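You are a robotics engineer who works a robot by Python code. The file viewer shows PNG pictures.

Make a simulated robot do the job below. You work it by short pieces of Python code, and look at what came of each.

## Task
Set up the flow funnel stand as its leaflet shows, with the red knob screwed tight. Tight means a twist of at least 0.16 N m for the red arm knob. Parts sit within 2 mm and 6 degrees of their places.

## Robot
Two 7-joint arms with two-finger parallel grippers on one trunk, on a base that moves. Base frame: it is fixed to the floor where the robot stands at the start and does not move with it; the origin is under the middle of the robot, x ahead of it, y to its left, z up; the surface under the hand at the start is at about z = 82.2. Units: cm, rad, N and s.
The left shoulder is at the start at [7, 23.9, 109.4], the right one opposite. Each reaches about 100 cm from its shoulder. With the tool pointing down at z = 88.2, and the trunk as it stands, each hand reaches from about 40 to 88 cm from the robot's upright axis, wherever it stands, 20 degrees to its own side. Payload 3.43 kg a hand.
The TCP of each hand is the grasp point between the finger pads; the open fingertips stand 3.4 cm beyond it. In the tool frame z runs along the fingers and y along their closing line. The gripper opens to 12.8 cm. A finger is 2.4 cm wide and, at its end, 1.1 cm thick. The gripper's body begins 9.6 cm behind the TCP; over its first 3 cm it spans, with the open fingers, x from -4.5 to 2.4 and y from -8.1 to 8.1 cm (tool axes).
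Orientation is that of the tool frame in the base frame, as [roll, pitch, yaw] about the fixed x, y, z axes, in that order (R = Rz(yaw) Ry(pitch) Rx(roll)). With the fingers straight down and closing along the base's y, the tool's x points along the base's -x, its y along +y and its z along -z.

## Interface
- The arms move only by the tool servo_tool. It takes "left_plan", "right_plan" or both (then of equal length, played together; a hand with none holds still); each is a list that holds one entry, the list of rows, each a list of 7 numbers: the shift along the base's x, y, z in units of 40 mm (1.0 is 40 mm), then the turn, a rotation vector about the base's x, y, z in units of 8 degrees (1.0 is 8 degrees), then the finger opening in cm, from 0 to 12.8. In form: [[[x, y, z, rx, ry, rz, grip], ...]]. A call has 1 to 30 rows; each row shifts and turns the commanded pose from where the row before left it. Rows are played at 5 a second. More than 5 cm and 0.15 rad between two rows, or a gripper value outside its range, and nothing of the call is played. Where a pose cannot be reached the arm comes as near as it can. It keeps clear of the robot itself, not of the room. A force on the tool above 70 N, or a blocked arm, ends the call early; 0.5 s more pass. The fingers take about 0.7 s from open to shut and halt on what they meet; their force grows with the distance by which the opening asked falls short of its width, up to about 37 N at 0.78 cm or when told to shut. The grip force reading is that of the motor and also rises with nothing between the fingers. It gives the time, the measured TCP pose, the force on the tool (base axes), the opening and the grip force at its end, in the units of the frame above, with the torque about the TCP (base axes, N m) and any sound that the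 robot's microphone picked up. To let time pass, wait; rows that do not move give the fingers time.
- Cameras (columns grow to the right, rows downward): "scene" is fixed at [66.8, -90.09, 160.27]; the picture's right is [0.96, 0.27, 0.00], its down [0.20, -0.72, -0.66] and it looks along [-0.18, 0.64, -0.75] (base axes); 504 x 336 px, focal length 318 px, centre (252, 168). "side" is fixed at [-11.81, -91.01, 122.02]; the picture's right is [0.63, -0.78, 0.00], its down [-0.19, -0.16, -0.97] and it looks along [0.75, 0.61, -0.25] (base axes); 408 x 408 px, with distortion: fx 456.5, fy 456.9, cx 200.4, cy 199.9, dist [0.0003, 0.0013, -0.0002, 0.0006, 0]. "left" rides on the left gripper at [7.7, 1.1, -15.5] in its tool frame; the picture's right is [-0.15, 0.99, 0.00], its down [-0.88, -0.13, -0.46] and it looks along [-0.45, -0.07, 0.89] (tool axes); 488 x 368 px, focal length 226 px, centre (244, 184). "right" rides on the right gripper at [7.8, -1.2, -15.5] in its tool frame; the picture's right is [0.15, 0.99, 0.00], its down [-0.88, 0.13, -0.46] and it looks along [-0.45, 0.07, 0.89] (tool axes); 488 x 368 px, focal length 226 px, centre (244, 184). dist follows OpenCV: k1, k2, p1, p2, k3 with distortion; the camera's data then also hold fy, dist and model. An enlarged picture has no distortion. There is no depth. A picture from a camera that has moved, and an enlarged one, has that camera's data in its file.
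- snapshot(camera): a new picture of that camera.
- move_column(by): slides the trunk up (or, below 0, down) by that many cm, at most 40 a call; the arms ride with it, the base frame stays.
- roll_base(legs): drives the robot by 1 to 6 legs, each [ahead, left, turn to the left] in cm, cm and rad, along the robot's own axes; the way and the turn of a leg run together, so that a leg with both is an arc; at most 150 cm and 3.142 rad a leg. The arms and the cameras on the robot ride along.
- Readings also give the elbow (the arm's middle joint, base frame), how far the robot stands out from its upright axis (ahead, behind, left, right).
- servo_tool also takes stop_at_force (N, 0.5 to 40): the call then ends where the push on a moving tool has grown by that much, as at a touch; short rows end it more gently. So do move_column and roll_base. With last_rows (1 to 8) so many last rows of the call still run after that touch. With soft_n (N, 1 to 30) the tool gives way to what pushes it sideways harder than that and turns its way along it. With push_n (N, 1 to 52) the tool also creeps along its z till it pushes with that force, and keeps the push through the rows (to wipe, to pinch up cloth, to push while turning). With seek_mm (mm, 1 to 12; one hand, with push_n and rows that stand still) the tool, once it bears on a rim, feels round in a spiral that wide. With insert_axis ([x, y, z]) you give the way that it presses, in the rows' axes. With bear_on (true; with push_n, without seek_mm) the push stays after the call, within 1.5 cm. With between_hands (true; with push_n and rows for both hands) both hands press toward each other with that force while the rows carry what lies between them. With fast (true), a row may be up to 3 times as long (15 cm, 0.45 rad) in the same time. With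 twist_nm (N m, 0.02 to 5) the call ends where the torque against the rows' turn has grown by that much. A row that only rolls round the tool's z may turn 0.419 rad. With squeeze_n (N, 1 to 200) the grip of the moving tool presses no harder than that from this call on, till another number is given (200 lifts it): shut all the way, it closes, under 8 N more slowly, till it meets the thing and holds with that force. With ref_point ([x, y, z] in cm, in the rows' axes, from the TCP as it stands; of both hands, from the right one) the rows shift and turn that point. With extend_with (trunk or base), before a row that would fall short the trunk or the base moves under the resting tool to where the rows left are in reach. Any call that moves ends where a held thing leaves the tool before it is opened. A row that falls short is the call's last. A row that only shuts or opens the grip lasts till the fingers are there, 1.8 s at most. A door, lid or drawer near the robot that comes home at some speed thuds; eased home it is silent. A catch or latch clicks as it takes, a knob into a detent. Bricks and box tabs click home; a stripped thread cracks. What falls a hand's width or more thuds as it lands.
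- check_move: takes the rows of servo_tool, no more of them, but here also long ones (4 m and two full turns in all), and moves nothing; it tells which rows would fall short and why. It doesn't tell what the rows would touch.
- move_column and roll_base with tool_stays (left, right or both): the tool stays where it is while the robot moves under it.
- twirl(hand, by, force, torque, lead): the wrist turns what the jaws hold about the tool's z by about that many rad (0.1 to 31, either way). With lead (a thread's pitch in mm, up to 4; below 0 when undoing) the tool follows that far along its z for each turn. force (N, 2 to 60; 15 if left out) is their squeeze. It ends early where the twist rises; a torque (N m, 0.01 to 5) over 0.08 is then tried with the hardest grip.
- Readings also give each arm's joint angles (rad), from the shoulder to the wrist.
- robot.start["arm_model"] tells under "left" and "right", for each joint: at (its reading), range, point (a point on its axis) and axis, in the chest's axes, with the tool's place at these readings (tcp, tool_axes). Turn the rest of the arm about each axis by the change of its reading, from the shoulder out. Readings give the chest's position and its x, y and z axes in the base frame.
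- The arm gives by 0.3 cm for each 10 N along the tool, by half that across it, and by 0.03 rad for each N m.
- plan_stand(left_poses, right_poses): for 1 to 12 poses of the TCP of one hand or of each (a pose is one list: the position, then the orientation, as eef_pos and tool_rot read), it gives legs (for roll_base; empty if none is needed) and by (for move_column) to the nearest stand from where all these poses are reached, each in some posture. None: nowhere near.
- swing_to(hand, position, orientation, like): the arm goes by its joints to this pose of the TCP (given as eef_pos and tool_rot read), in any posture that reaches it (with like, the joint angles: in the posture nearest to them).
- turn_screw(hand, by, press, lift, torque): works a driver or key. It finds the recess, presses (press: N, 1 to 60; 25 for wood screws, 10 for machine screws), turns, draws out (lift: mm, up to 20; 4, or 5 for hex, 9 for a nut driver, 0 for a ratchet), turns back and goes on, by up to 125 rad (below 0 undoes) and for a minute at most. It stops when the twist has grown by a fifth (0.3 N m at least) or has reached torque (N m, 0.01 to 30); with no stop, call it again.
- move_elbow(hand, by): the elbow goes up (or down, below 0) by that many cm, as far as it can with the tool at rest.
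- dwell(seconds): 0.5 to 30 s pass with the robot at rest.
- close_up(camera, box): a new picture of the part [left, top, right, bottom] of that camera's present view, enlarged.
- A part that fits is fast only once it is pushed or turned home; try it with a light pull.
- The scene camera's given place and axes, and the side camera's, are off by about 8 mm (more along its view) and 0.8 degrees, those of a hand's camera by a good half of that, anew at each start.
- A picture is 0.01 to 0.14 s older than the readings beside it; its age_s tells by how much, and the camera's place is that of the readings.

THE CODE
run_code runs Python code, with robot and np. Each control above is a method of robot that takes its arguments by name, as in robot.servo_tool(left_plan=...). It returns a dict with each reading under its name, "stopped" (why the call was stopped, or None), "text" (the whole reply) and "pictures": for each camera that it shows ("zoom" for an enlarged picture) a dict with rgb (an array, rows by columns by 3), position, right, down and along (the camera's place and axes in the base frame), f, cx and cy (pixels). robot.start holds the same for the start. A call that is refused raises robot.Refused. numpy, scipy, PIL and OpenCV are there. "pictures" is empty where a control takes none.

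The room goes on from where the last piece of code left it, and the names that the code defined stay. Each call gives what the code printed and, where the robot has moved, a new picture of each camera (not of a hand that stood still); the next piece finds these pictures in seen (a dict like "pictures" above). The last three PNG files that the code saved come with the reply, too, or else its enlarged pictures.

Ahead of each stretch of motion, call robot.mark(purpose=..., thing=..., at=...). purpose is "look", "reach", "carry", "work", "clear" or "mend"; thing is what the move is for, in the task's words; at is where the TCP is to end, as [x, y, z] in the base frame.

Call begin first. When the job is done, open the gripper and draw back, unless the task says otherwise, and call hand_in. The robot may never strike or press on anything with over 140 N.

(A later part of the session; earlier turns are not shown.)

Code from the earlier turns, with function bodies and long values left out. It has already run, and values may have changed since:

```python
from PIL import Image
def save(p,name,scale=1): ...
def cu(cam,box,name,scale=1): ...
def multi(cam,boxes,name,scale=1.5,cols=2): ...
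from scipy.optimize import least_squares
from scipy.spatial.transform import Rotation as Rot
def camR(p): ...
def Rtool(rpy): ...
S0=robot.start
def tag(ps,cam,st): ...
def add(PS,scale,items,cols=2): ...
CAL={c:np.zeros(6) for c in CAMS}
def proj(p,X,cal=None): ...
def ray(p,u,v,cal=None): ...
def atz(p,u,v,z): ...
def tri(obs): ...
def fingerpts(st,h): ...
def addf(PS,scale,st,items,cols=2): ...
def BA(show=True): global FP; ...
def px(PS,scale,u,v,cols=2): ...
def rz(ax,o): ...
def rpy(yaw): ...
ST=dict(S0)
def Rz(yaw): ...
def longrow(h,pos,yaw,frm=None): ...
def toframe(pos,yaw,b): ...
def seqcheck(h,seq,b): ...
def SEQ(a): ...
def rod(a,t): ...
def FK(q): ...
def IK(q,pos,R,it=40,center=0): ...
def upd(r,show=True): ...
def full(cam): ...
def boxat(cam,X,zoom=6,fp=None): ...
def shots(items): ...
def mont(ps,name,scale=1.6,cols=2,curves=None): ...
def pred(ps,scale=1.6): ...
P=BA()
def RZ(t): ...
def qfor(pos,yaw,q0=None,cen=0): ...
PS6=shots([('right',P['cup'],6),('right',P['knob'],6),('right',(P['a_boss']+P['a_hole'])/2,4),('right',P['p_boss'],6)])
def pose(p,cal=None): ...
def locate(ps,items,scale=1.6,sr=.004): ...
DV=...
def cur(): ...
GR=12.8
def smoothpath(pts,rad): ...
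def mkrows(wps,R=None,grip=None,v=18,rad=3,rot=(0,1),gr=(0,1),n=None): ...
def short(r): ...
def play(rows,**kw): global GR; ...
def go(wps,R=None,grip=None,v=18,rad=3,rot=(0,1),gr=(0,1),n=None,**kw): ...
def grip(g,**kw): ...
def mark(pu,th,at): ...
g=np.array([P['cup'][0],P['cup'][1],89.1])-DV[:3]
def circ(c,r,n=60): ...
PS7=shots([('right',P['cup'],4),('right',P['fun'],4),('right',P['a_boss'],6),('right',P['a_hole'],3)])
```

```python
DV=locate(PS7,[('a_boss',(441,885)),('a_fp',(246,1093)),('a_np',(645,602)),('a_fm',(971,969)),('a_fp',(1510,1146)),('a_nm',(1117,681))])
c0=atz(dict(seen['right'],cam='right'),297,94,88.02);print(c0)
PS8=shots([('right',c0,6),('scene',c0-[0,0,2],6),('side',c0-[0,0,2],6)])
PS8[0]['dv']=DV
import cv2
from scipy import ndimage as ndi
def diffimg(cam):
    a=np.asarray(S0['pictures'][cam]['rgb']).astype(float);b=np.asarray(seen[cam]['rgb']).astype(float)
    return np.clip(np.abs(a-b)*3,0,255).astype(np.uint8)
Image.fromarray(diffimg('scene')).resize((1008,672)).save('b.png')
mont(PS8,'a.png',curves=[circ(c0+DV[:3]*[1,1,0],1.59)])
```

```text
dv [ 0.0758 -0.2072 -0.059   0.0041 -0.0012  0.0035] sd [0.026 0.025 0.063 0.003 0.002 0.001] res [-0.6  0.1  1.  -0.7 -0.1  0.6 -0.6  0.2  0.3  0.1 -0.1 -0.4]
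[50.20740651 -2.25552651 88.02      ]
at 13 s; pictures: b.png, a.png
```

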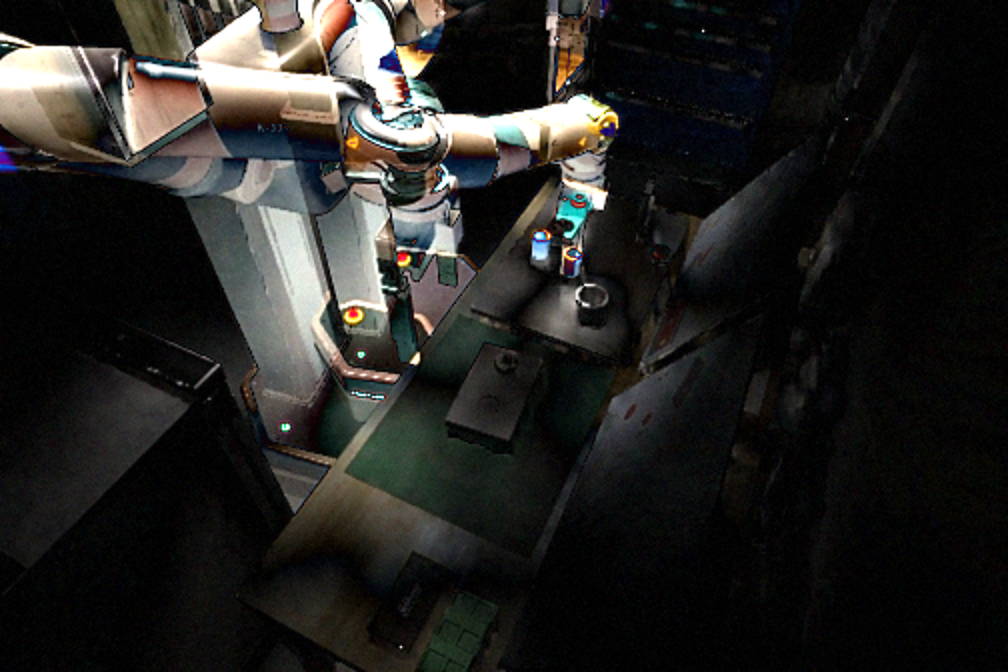

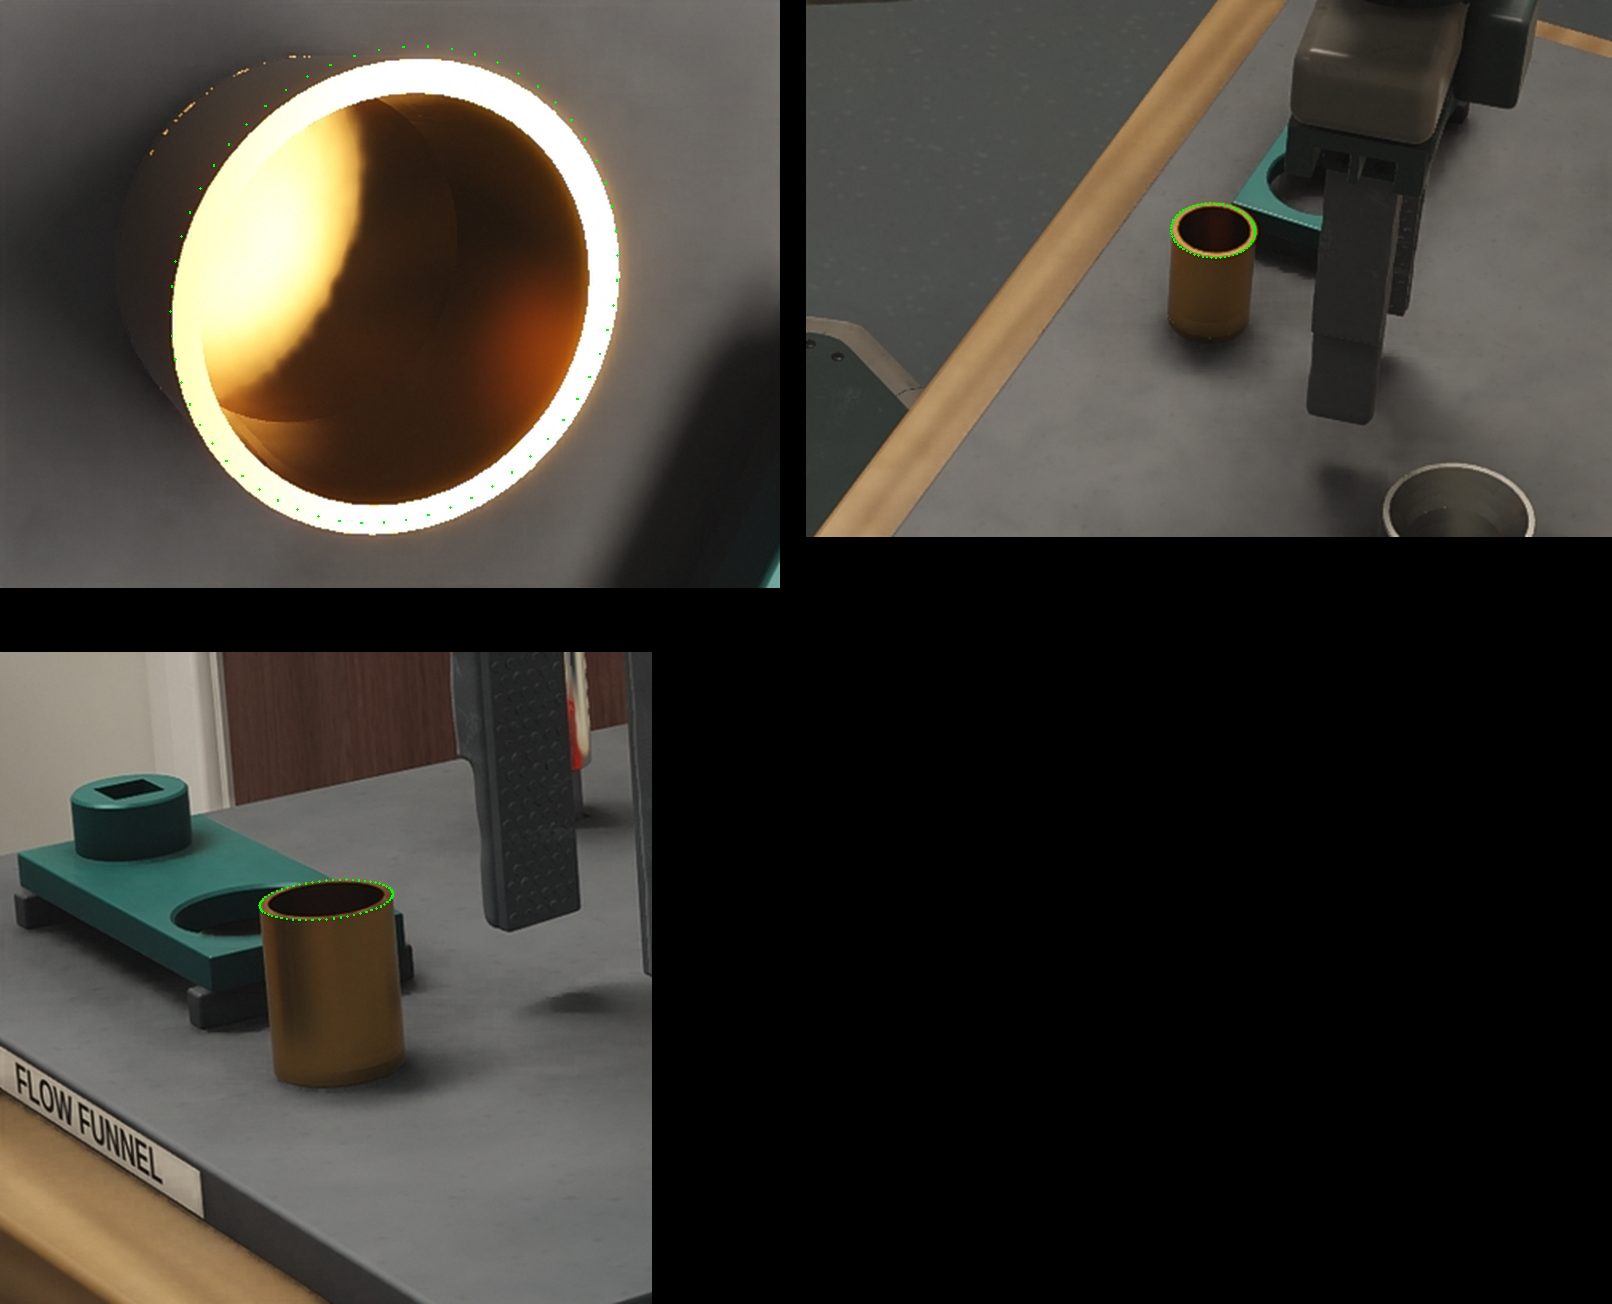

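```python
p=dict(PS8[0]);p.pop('dv')
cr=atz(p,396.5/1.6,296.5/1.6,88.02);print(cr)
P['cup']=np.array([50.3,-2.46,88.02])
g=np.array([cr[0],cr[1],89.15])
mark('mend','brass cup, which has shifted on the tray',g)
r=go([[55.2,cr[1],90.4],g],Rz(0),5.2,v=7,rad=1.2)
PS9=shots([('right',P['cup'],4),('side',P['cup']-[0,0,2],6)])
t,R=cur()
mont(PS9,'a.png',curves=[circ([t[0],t[1],88.02],1.59)])
```

```text
[50.21433621 -2.20835394 88.02      ]
time_s: 14.8
right_eef_pos: [50.32, -2.16, 89.11]
right_tool_rot: [3.139, 0.004, -3.135]
right_force: [-0.3, 0.6, 0.2]
right_moment: [0.02, -0.03, 0.01]
right_opening: 5.16
right_grip_force: 0.1
right_joint angles: [1.527, 1.223, -1.847, 2.358, 1.325, -1.356, 1.257]
right joints allow a turn about the tool's z of: [1.745, -4.189]
at 15 s; pictures: scene, right, side, a.png
```

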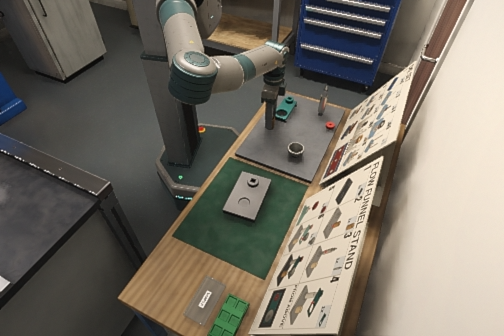

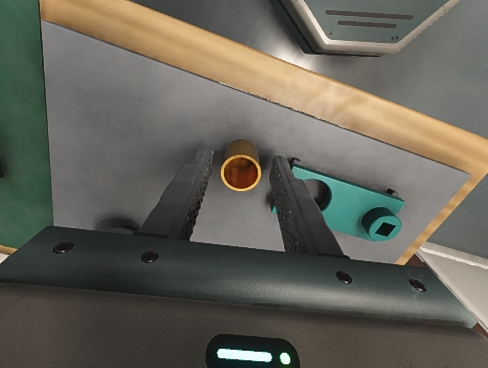

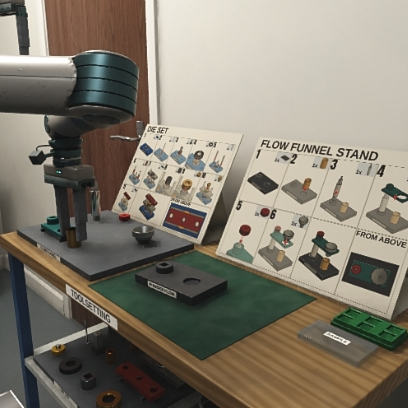

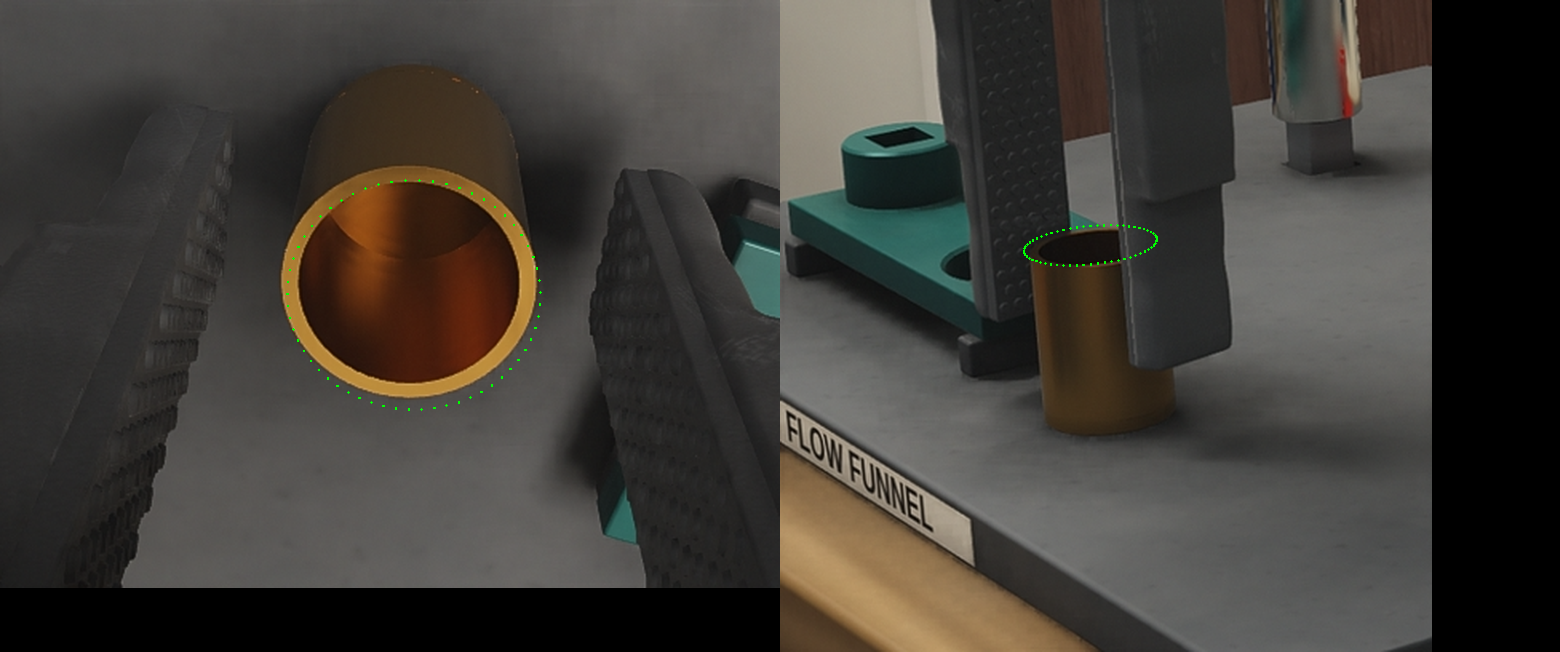

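```python
mark('reach','brass cup of the flow funnel stand',cur()[0])
r=grip(0,squeeze_n=20)
if 2.7<r['right_opening']<3.4:
    h=np.array([P['p_rec'][0]+.1,P['p_rec'][1]+.2,90.9])
    mark('carry','brass cup to the recess in the base plate',h)
    t,_=cur()
    r=go([[t[0],t[1],94],[h[0],h[1],94],h],Rz(0),v=20,rad=2.5)
    t,R=cur()
    PS10=shots([('right',P['p_rec']+[0,0,2],4),('right',P['p_boss'],4),('side',P['p_rec']+[0,0,2],6),('scene',P['p_rec']+[0,0,2],6)])
    mont(PS10[:2],'a.png');pred(PS10[:2]);mont(PS10[2:],'b.png')
```

```text
time_s: 16.0
right_eef_pos: [50.2, -2.16, 89.25]
right_tool_rot: [-3.139, 0.0, -3.136]
right_force: [0.2, -0.5, -0.2]
right_mean force: [-0.03, -0.1, 0.1]
right_moment: [0.0, -0.01, 0.02]
right_opening: 3.1
right_grip_force: 17.6
right_joint angles: [1.527, 1.222, -1.845, 2.356, 1.328, -1.361, 1.257]
right joints allow a turn about the tool's z of: [1.745, -4.189]
time_s: 19.0
right_eef_pos: [51.24, -37.97, 90.99]
right_tool_rot: [3.141, 0.001, 3.141]
right_force: [0.0, -0.1, -0.9]
right_moment: [-0.03, 0.01, 0.0]
right_opening: 3.08
right_grip_force: 18.1
right_joint angles: [1.609, 1.691, -1.812, 1.695, 1.539, -1.367, 0.106]
right joints allow a turn about the tool's z of: [2.793, -2.967]
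0 [('p_fm', (57, 466)), ('p_rec', (389, 250))]
1 [('p_boss', (1171, 294)), ('p_fp', (1231, 542)), ('p_np', (1475, 10))]
at 19 s; pictures: scene, right, side, a.png, b.png
```

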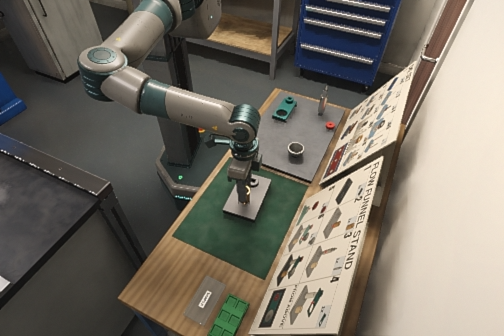

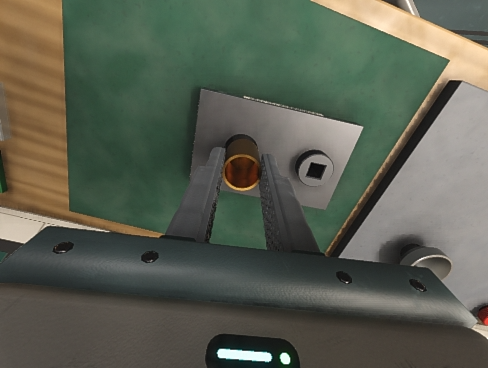

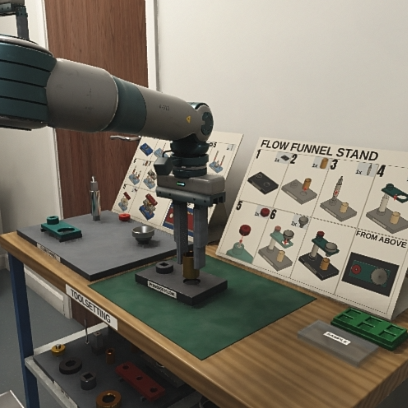

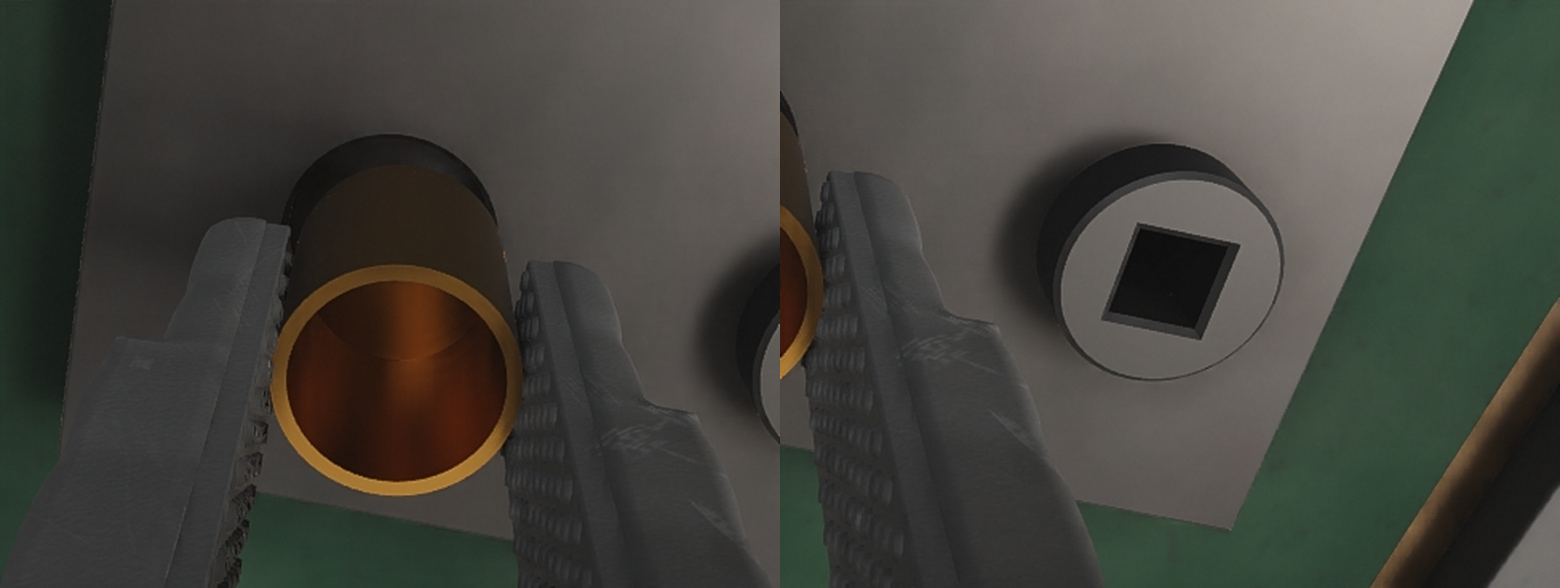

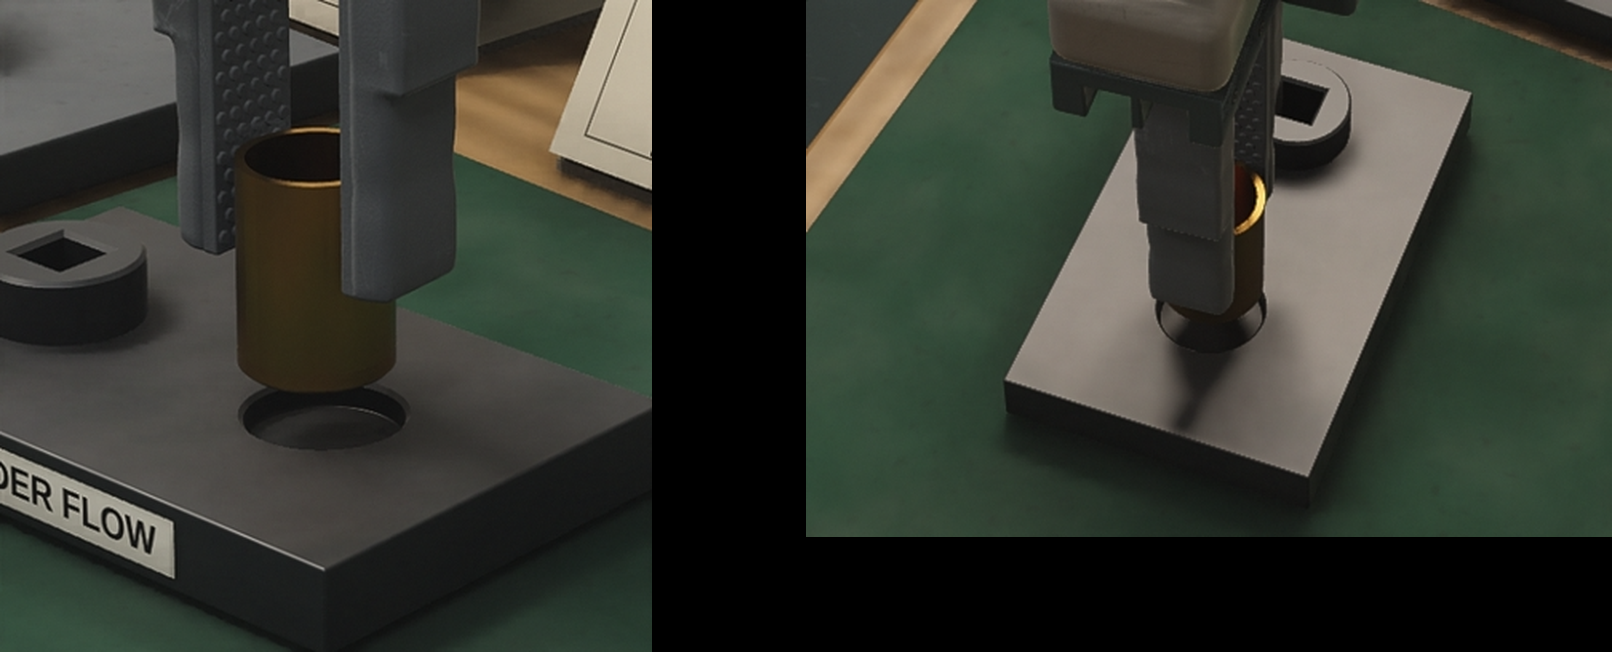

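```python
def seg(a,b,n=25,m=.08):
    a=np.array(a,float);b=np.array(b,float);t=np.linspace(m,1-m,n)[:,None]; X=a+(b-a)*t; return np.stack([X,X+(b-a)/np.linalg.norm(b-a)*.01],1)
def arc(c,r,a0=0,a1=360,n=60,R=np.eye(3)):
    t=np.radians(np.linspace(a0,a1,n,endpoint=False)); f=lambda t:np.array(c)+np.c_[r*np.cos(t),r*np.sin(t),0*t]@R.T
    return np.stack([f(t),f(t+.01)],1)
def sq(c,w,yaw,n=12,R=np.eye(3)):
    K=[np.array(c)+R@RZ(yaw)@np.array([sx*w/2,sy*w/2,0]) for sx,sy in((1,1),(-1,1),(-1,-1),(1,-1))]
    return np.concatenate([seg(K[i],K[(i+1)%4],n,.12) for i in range(4)])
def findedges(p,C,search,thr=2.0):
    if 'sm' not in p: p['sm']=ndi.gaussian_filter(np.asarray(p['rgb']).astype(float),(.7,.7,0))
    a=proj(p,C[:,0]);b=proj(p,C[:,1]);t=b-a;t/=np.linalg.norm(t,axis=1)[:,None];nr=np.c_[-t[:,1],t[:,0]]
    H,W=p['sm'].shape[:2]; s=np.arange(-search,search+.01,.25)
    prof=0
    for k in(-1.5,0,1.5):
        Q=a[:,None]+nr[:,None]*s[None,:,None]+t[:,None]*k
        prof=prof+np.stack([ndi.map_coordinates(p['sm'][...,c],[Q[...,1]-.5,Q[...,0]-.5],order=1,mode='nearest') for c in range(3)],-1)/3
    g=np.linalg.norm(ndi.gaussian_filter1d(prof,2,axis=1,order=1,mode='nearest'),axis=2)*4
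    i=np.argmax(g*np.exp(-.5*(s/search)**2),1); gm=g[np.arange(len(i)),i]
    ok=(gm>thr)&(a[:,0]>3)&(a[:,0]<W-3)&(a[:,1]>3)&(a[:,1]<H-3)&(i>1)&(i<len(s)-2)
    return a+nr*s[i][:,None],nr,ok
def edgefit(fun,x0,sd,searches=(8,5,3,2),show=True):
    x0=np.array(x0,float);x=x0.copy();sd=np.array(sd,float)
    for se in searches:
        E=[findedges(p,C,se) for p,C in fun(x)]
        def res(x):
            r=np.concatenate([((proj(p,C[:,0])-e)*n).sum(1)[ok] for (p,C),(e,n,ok) in zip(fun(x),E)])
            c=se/4; r=np.sign(r)*c*np.sqrt(np.log1p((r/c)**2))
            return np.r_[r,(x-x0)/sd]
        s=least_squares(res,x,x_scale=sd); x=s.x
    fun(x)
    if show: print('fit',np.round(x,4),'sd',np.round(np.sqrt(np.diag(np.linalg.inv(s.jac.T@s.jac))),4),'n',len(s.fun)-len(x),'med',np.round(np.median(np.abs(s.fun[:-len(x)])),2))
    return x
PYAW=np.radians(-4.05)
def platecurves():
    return np.concatenate([seg(P['p_nm'],P['p_np']),seg(P['p_np'],P['p_fp']),seg(P['p_fp'],P['p_fm']),seg(P['p_fm'],P['p_nm']),sq(P['p_boss'],1.67,PYAW),arc(P['p_rec'],1.72,120,240,25)])
def locate_e(ps,C,x0=np.zeros(6),searches=(8,5,3,2),also=()):
    def fun(x):
        for p in list(ps)+list(also): p['dv']=x.copy()
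        return [(p,C) for p in ps]
    return edgefit(fun,x0,[.25]*3+[.003]*3,searches)
DV=locate(PS10[:2],[('p_boss',(1170,282)),('p_fp',(1232,530))])
PW=shots([('right',(P['p_np']+P['p_fm'])/2,2.5)])
DV=locate_e(PS10[:2]+PW,platecurves(),DV*[1,1,1,0,0,0],(4,3,2))
c0=atz(PS10[0],398/1.6,381/1.6,89.8)
x=edgefit(lambda x:[(PS10[0],arc(x[:3],x[3])),(PS10[0],arc(x[:3],x[4])),(PS10[2],arc(x[:3],x[3],60,220)),(PS10[3],arc(x[:3],x[3],-50,50,20))],list(c0)+[1.59,1.39],[.3,.3,.3,.03,.03],(4,3,2))
xb=edgefit(lambda y:[(PS10[0],arc(y[:3],x[3],130,230)),(PS10[2],arc(y[:3],x[3],140,300))],x[:3]-[0,0,4.35],[.2,.2,.2],(4,3,2))
print('offset',P['p_rec']-x[:3],P['p_rec']-xb)
mont(PS10[:1]+PW+PS10[2:],'a.png',curves=[platecurves()[:,0],circ(x[:3],x[3]),circ(xb,x[3])])
```

```text
dv [ 0.1146  0.0034  0.1353 -0.0001 -0.0006 -0.0025] sd [0.065 0.064 0.147 0.004 0.004 0.003] res [ 0.3 -0.2 -0.4  0.2]
fit [ 0.1306  0.0304  0.0764  0.0009 -0.0037  0.0004] sd [0.0154 0.013  0.013  0.0015 0.0021 0.0009] n 296 med 0.21
fit [ 51.2314 -37.9202  89.7268   1.588    1.3811] sd [0.0043 0.0028 0.0068 0.0028 0.0029] n 198 med 0.05
fit [ 51.2492 -37.9056  85.3869] sd [0.0043 0.0064 0.007 ] n 120 med 0.03
offset [ 0.00425881 -0.18012832 -5.49975209] [-0.01355903 -0.19466373 -1.15983091]
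at 19 s; pictures: a.png
```

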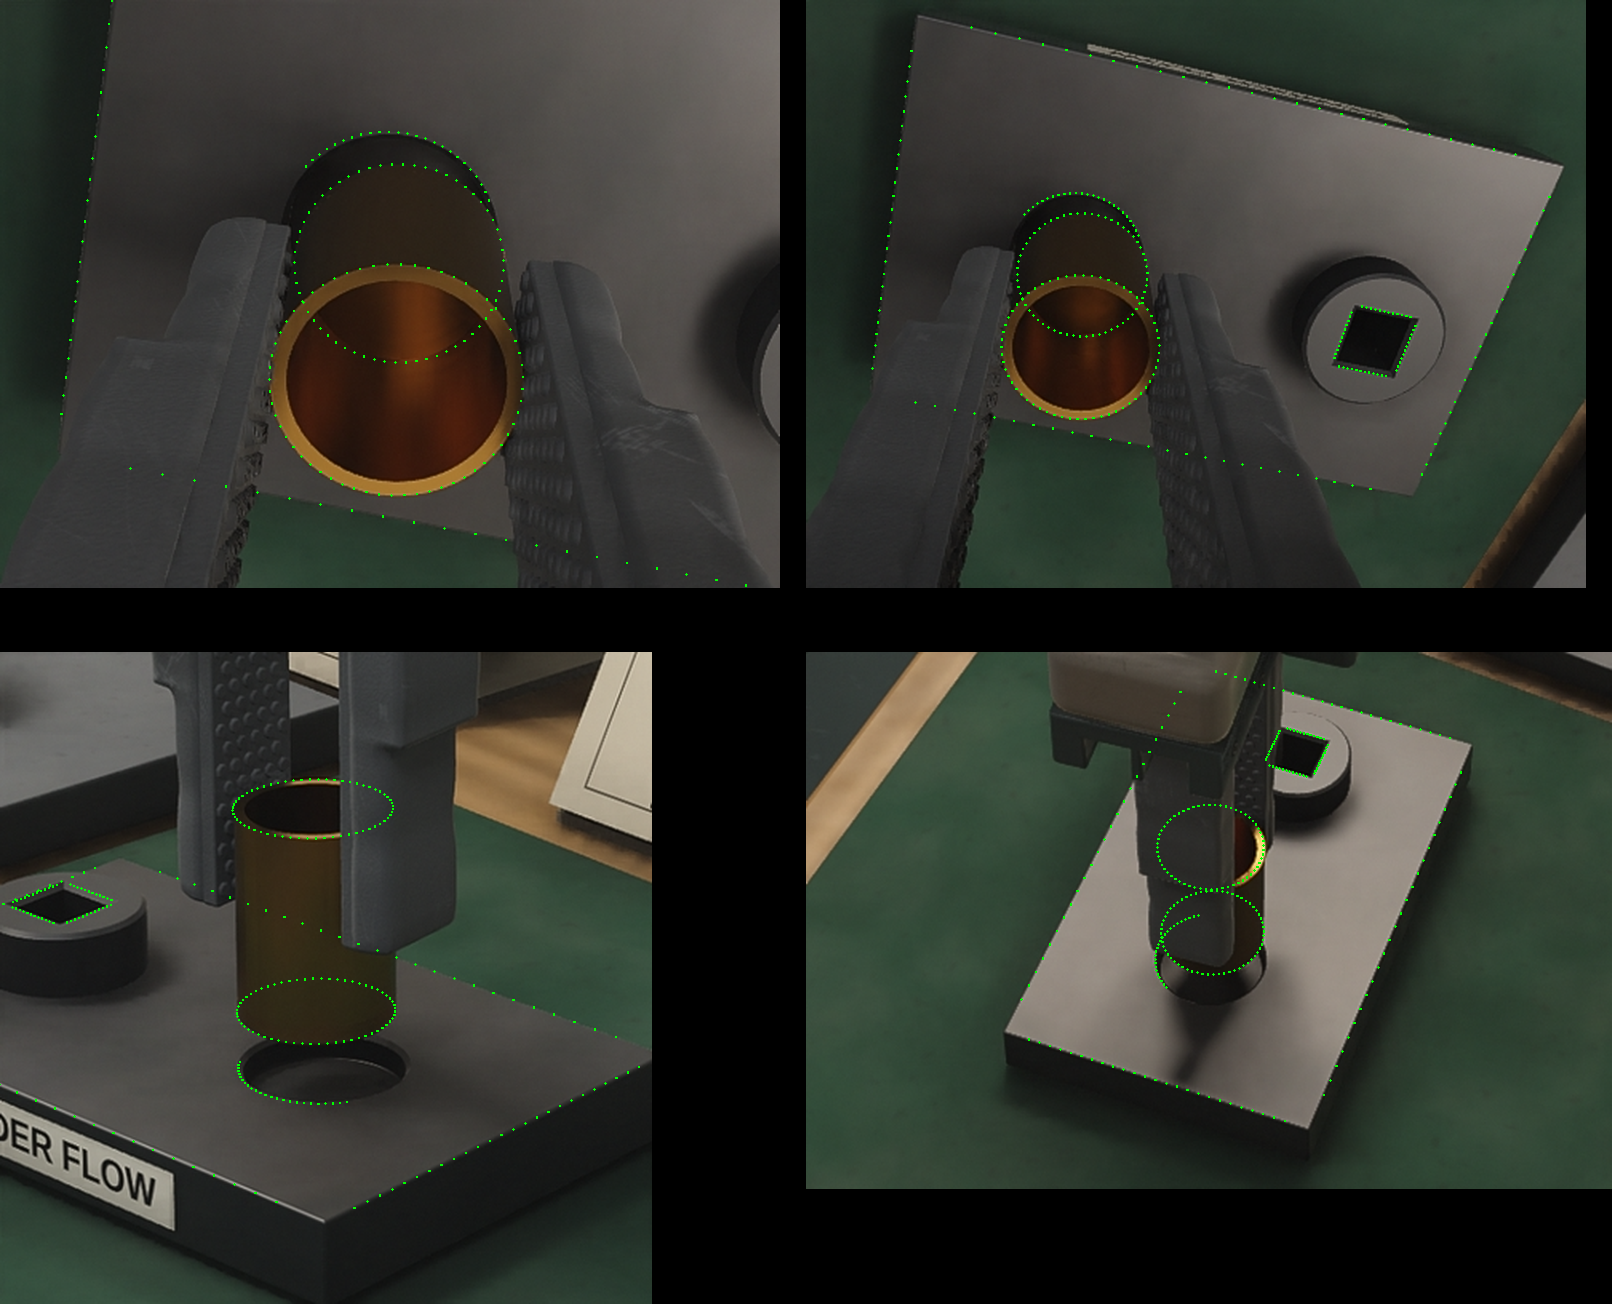

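```python
t,R=cur()
e=t+[0,-.18,-2.0]
mark('carry','brass cup into the recess in the base plate',t+[0,-.18,-1.7])
r=go([t+[0,-.18,-.7],e],rad=.2,n=8,stop_at_force=5)
print(cur()[0]-t)
PS11=shots([('right',P['p_rec']+[0,0,2],4),('side',P['p_rec']+[0,0,2],6)])
x=edgefit(lambda x:[(PS11[1],arc(x[:3],1.588,60,220))],[P['p_rec'][0],P['p_rec'][1],89.73+cur()[0][2]-t[2]],[.03,.03,.3],(5,3,2))
mont(PS11,'a.png',curves=[circ(x,1.588)])
```

```text
time_s: 21.1
right_eef_pos: [51.5, -37.95, 89.25]
right_tool_rot: [3.139, -0.005, 3.141]
right_force: [-2.8, -0.5, -0.7]
right_moment: [-0.01, 0.13, 0.02]
right_opening: 3.08
right_grip_force: 18.4
right_joint angles: [1.58, 1.677, -1.833, 1.674, 1.543, -1.321, 0.099]
right joints allow a turn about the tool's z of: [2.793, -2.967]
stopped in row 8 (right hand): the force on the tool changed by as much as was asked; the commanded pose now lies on the row's line, as far along as the tool got
[ 0.26  0.02 -1.74]
fit [ 51.2663 -38.134   88.1022] sd [0.0234 0.0211 0.0142] n 51 med 0.19
at 21 s; pictures: scene, right, side, a.png
```

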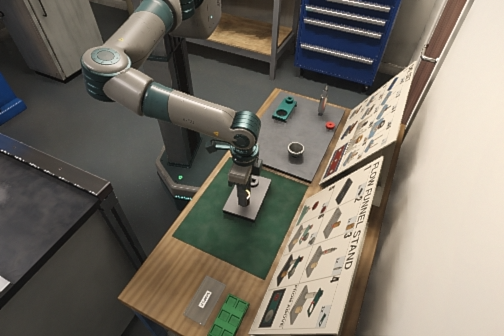

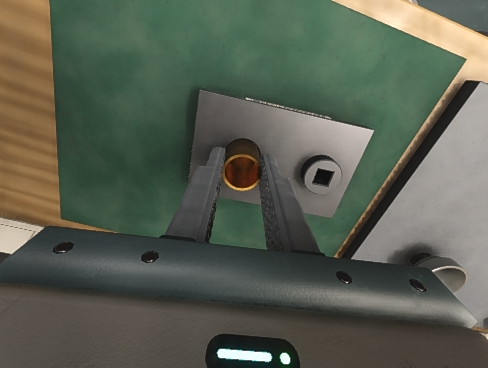

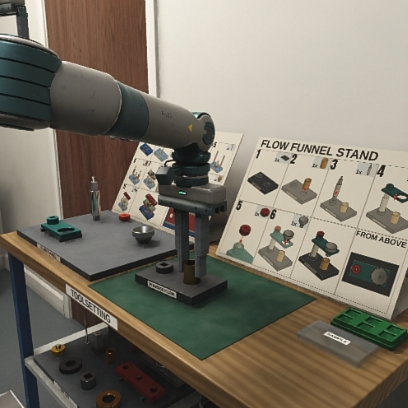

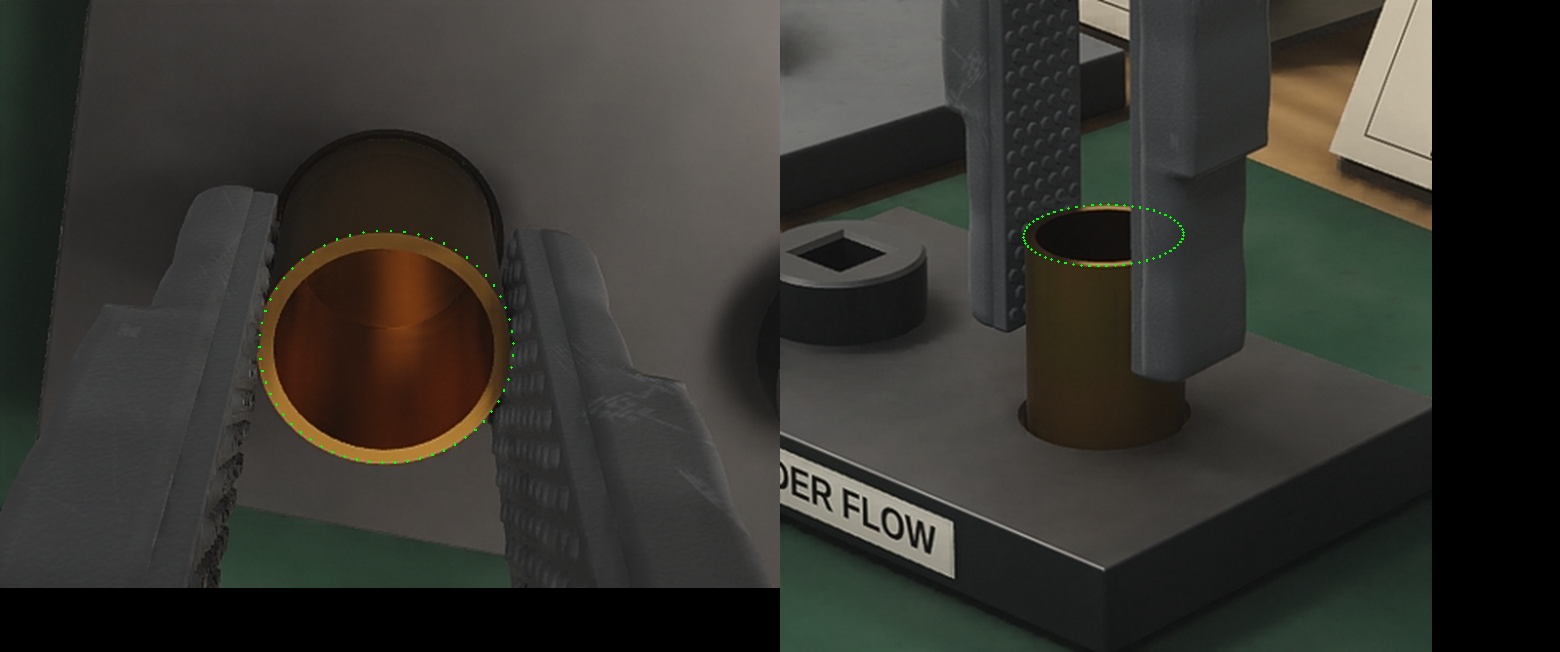

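```python
t,R=cur()
mark('clear','brass cup',t)
r=grip(5.0)
h=np.array([P['tip'][0]-.1,P['tip'][1]+.2,101.0])
mark('reach','steel post of the flow funnel stand',h)
t,R=cur()
rows=mkrows([[t[0],t[1],96.5],[h[0]-4,h[1]-11,102],h],Rz(np.radians(-10)),5.0,v=19,rad=[4,6],rot=(.15,.95))
print(robot.check_move(right_plan=[rows])['text'],len(rows))
r=play(rows)
PS12=shots([('right',P['tip']-[0,0,3],6),('right',P['knob'],6),('side',P['tip']-[0,0,6],6),('scene',P['tip']-[0,0,6],6)])
mont(PS12,'a.png');pred(PS12[:2])
PC=shots([('side',P['p_rec']+[0,2,2],6),('scene',P['p_rec']+[0,2,2],6)])
x=edgefit(lambda x:[(p,arc(x[:3],1.588)) for p in PC],[P['p_rec'][0],P['p_rec'][1],88.1],[.1,.1,.3],(4,3,2))
mont(PC,'b.png',curves=[circ(x,1.588),platecurves()[:,0]])
```

```text
time_s: 21.8
right_eef_pos: [51.47, -37.97, 89.09]
right_tool_rot: [3.136, 0.0, -3.14]
right_force: [0.8, 0.2, -0.5]
right_mean force: [-0.69, -0.25, -0.37]
right_moment: [0.01, 0.03, -0.02]
right_opening: 5.0
right_grip_force: 0.0
right_joint angles: [1.58, 1.677, -1.834, 1.672, 1.546, -1.312, 0.098]
right joints allow a turn about the tool's z of: [2.793, -2.967]
every row is in reach 17
time_s: 25.7
right_eef_pos: [67.37, 10.61, 101.21]
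right_tool_rot: [-3.134, 0.004, 2.97]
right_force: [-0.5, 0.4, -0.7]
right_moment: [0.01, 0.02, -0.02]
right_opening: 5.0
right_grip_force: 0.1
right_joint angles: [1.684, 0.77, -1.655, 1.855, 1.637, -1.548, 1.354]
right joints allow a turn about the tool's z of: [1.571, -4.363]
0 [('tip', (384, 387))]
1 [('knob', (1169, 296))]
fit [ 51.2935 -38.1042  88.06  ] sd [0.0101 0.0107 0.0077] n 120 med 0.15
at 26 s; pictures: scene, right, side, a.png, b.png
```

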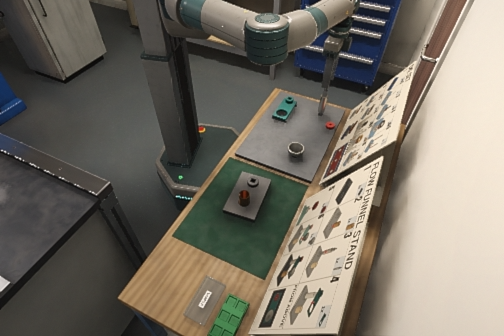

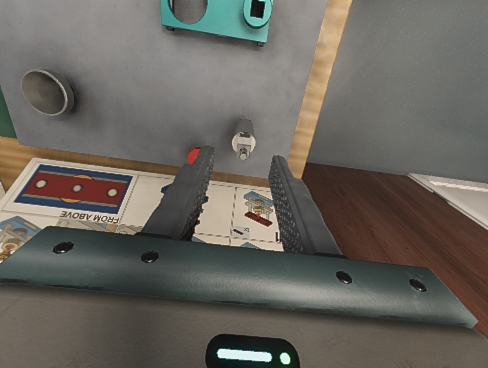

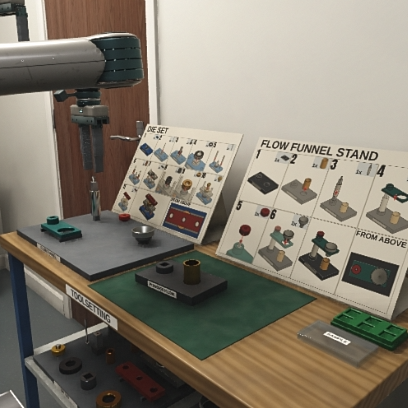

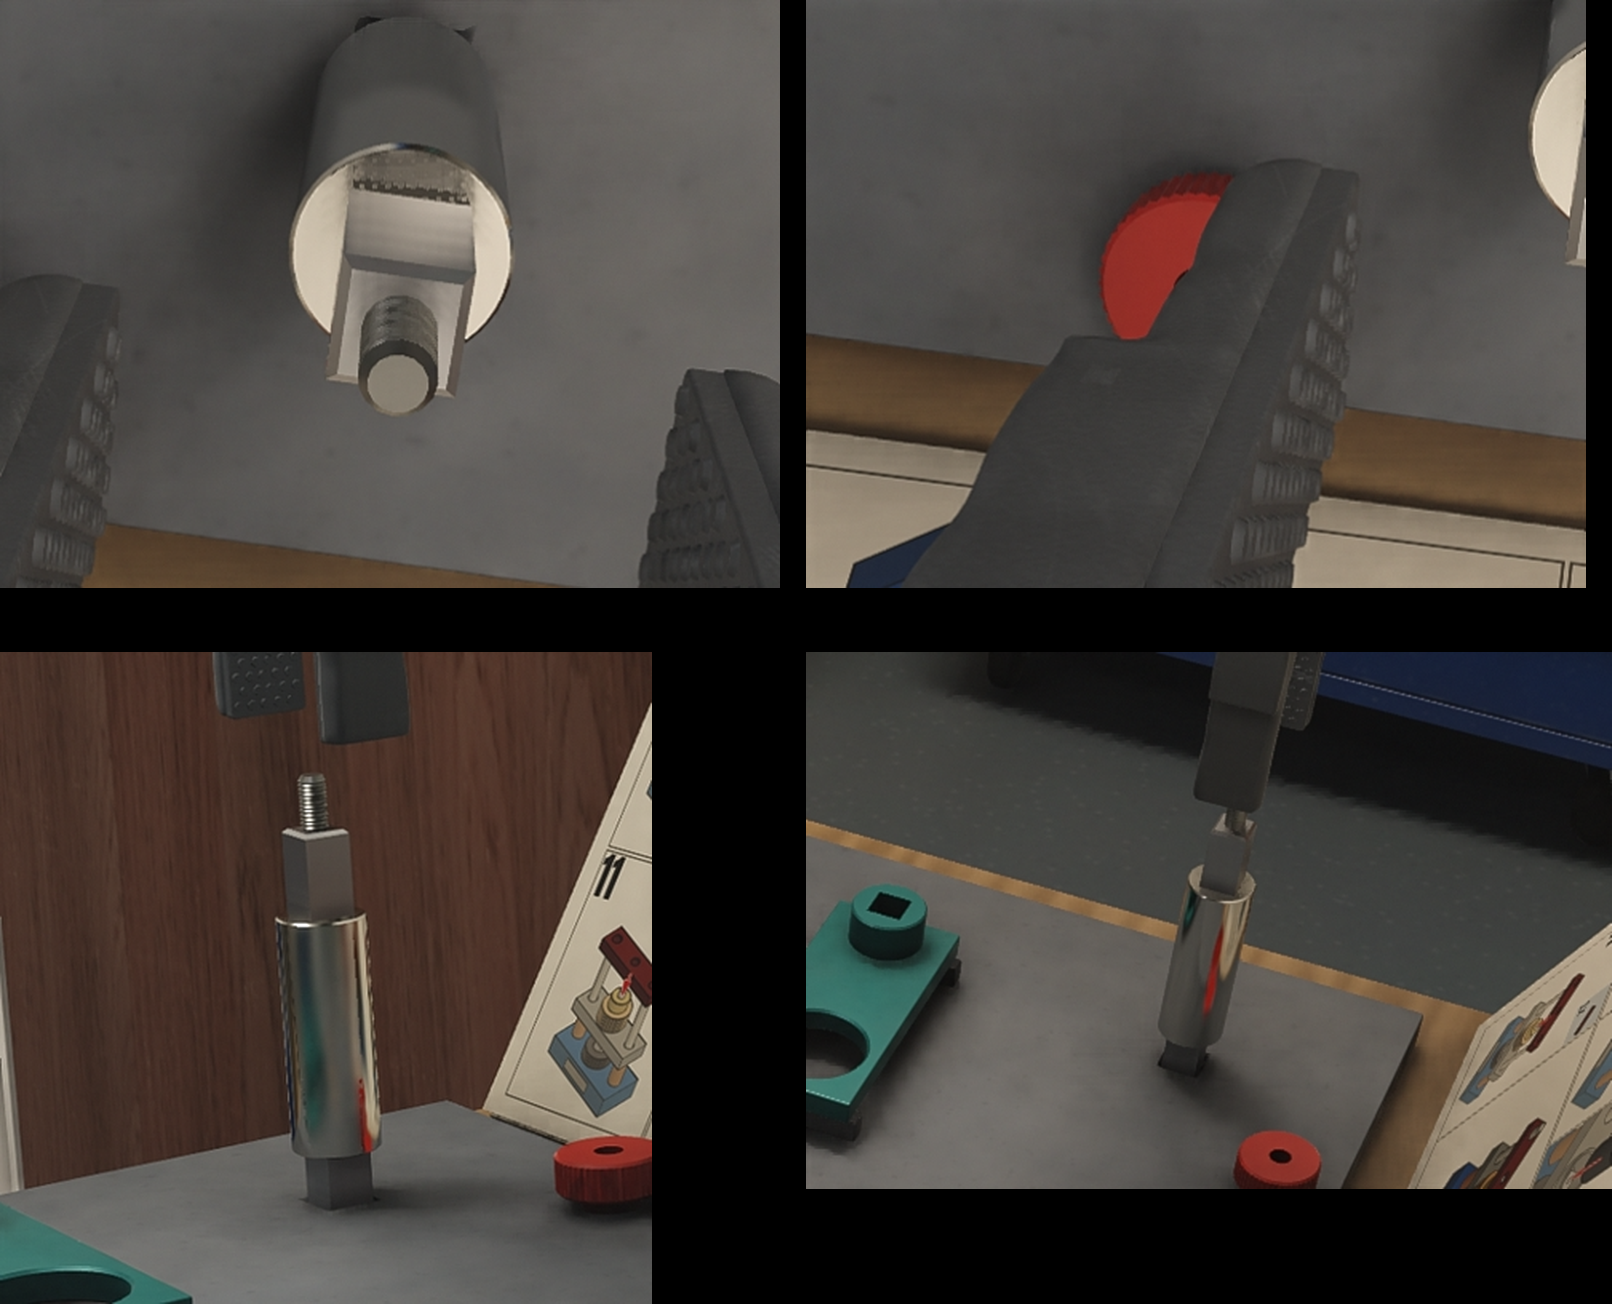

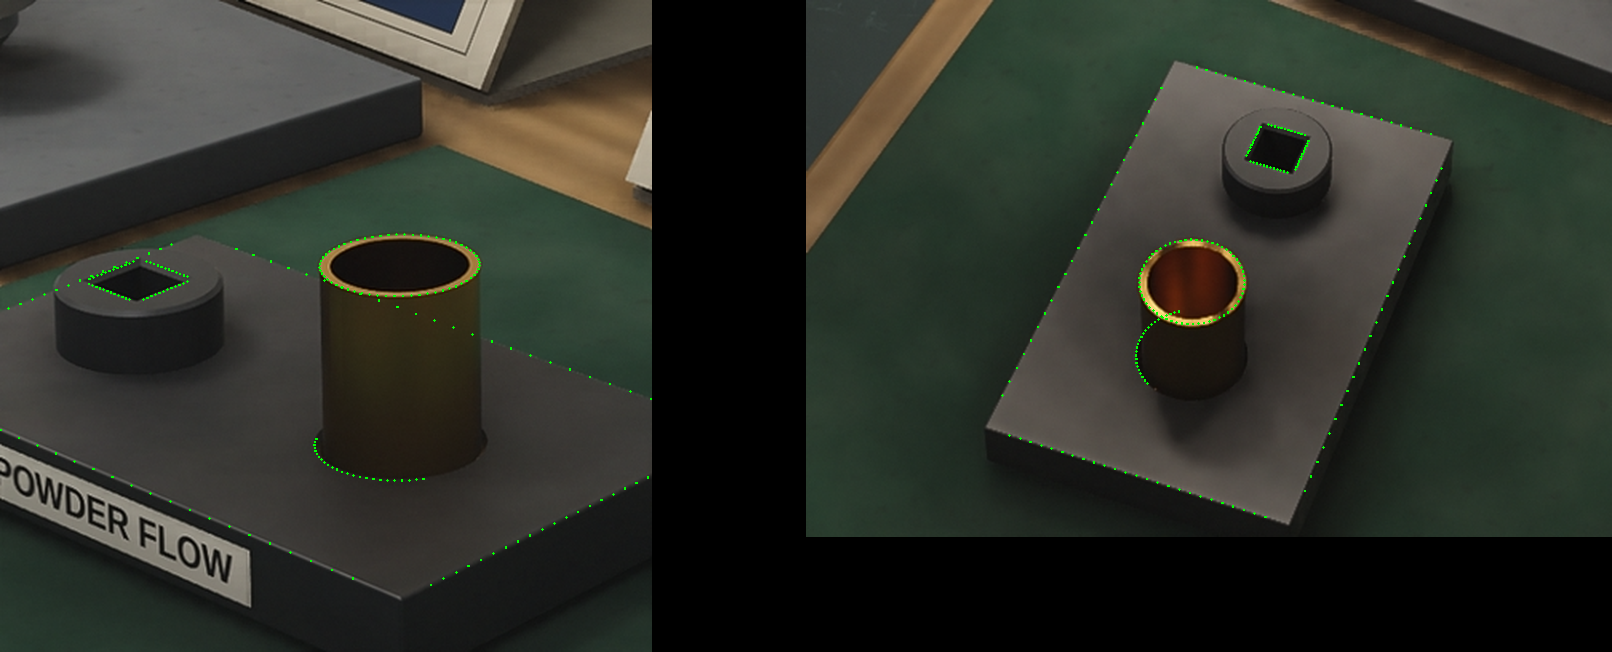

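```python
PW=shots([('right',(P['a_fm']+P['a_fp'])/2,3),('right',P['fun'],5)])
def armcurves():
    return np.concatenate([seg(P['a_nm'],P['a_np']),seg(P['a_np'],P['a_fp']),seg(P['a_fp'],P['a_fm']),seg(P['a_fm'],P['a_nm']),sq(P['a_boss'],1.42,np.radians(-10)),arc(P['a_hole'],2.22)])
def postc(c,yaw,R=np.eye(3),d=(.3,1.28,4.4,1.38,1.85)):
    c=np.array(c);z=R[:,2]
    return np.concatenate([arc(c,d[0],n=24,R=R),arc(c-z*d[2],d[1],40,320,R=R),sq(c-z*d[4],d[3],yaw,R=R)])
p=PS12[0]
print([np.round(atz(p,(u+.5)/1.6,(v+.5)/1.6,94.6),2) for u,v in[(345,254),(475,272),(458,398),(327,379)]])
c0=atz(p,398.5/1.6,384.5/1.6,96.41);print(c0)
def fun(x):
    for q in PW+PS12[:2]: q['dv']=x[:6].copy()
    return [(PW[0],armcurves()),(PW[1],arc(P['fun'],2.68)),(PS12[0],postc(P['tip'],x[6],Rot.from_rotvec([x[7],x[8],0]).as_matrix(),x[9:]))]
x=edgefit(fun,list(P['tip']-c0)+[0,0,0,np.radians(-10),0,0,.3,1.28,4.4,1.38,1.85],[.2]*3+[.004]*3+[.05,.005,.005]+[.03,.02,.05,.03,.05],(6,4,3,2))
DV=x[:6];PD=x[9:];print('yaw',np.degrees(x[6]))
t,R=cur();print('true tcp',t+DV[:3],Rot.from_matrix(Rot.from_rotvec(DV[3:]).as_matrix()@R@Rz(0).T).as_rotvec())
mont(PS12[:1]+PW+PS12[2:3],'a.png',curves=[c[:,0] for _,c in fun(x)])
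```

```text
[array([66.51, 10.06, 94.6 ]), array([66.74, 11.41, 94.6 ]), array([68.14, 11.2 , 94.6 ]), array([67.89,  9.81, 94.6 ])]
[67.2802979  10.60731704 96.41      ]
fit [ 0.0437 -0.1372 -0.0512  0.0003 -0.0006  0.0001 -0.172  -0.0023 -0.0136  0.2994  1.261   4.322   1.409   1.7963] sd [0.0164 0.0055 0.0252 0.0006 0.0012 0.0003 0.008  0.0011 0.0029 0.0035 0.0035 0.0396 0.006  0.0211] n 308 med 0.23
yaw -9.8576797865341
true tcp [ 67.41368026  10.47283961 101.15882093] [-0.00751846 -0.00389344 -0.17152901]
at 26 s; pictures: a.png
```

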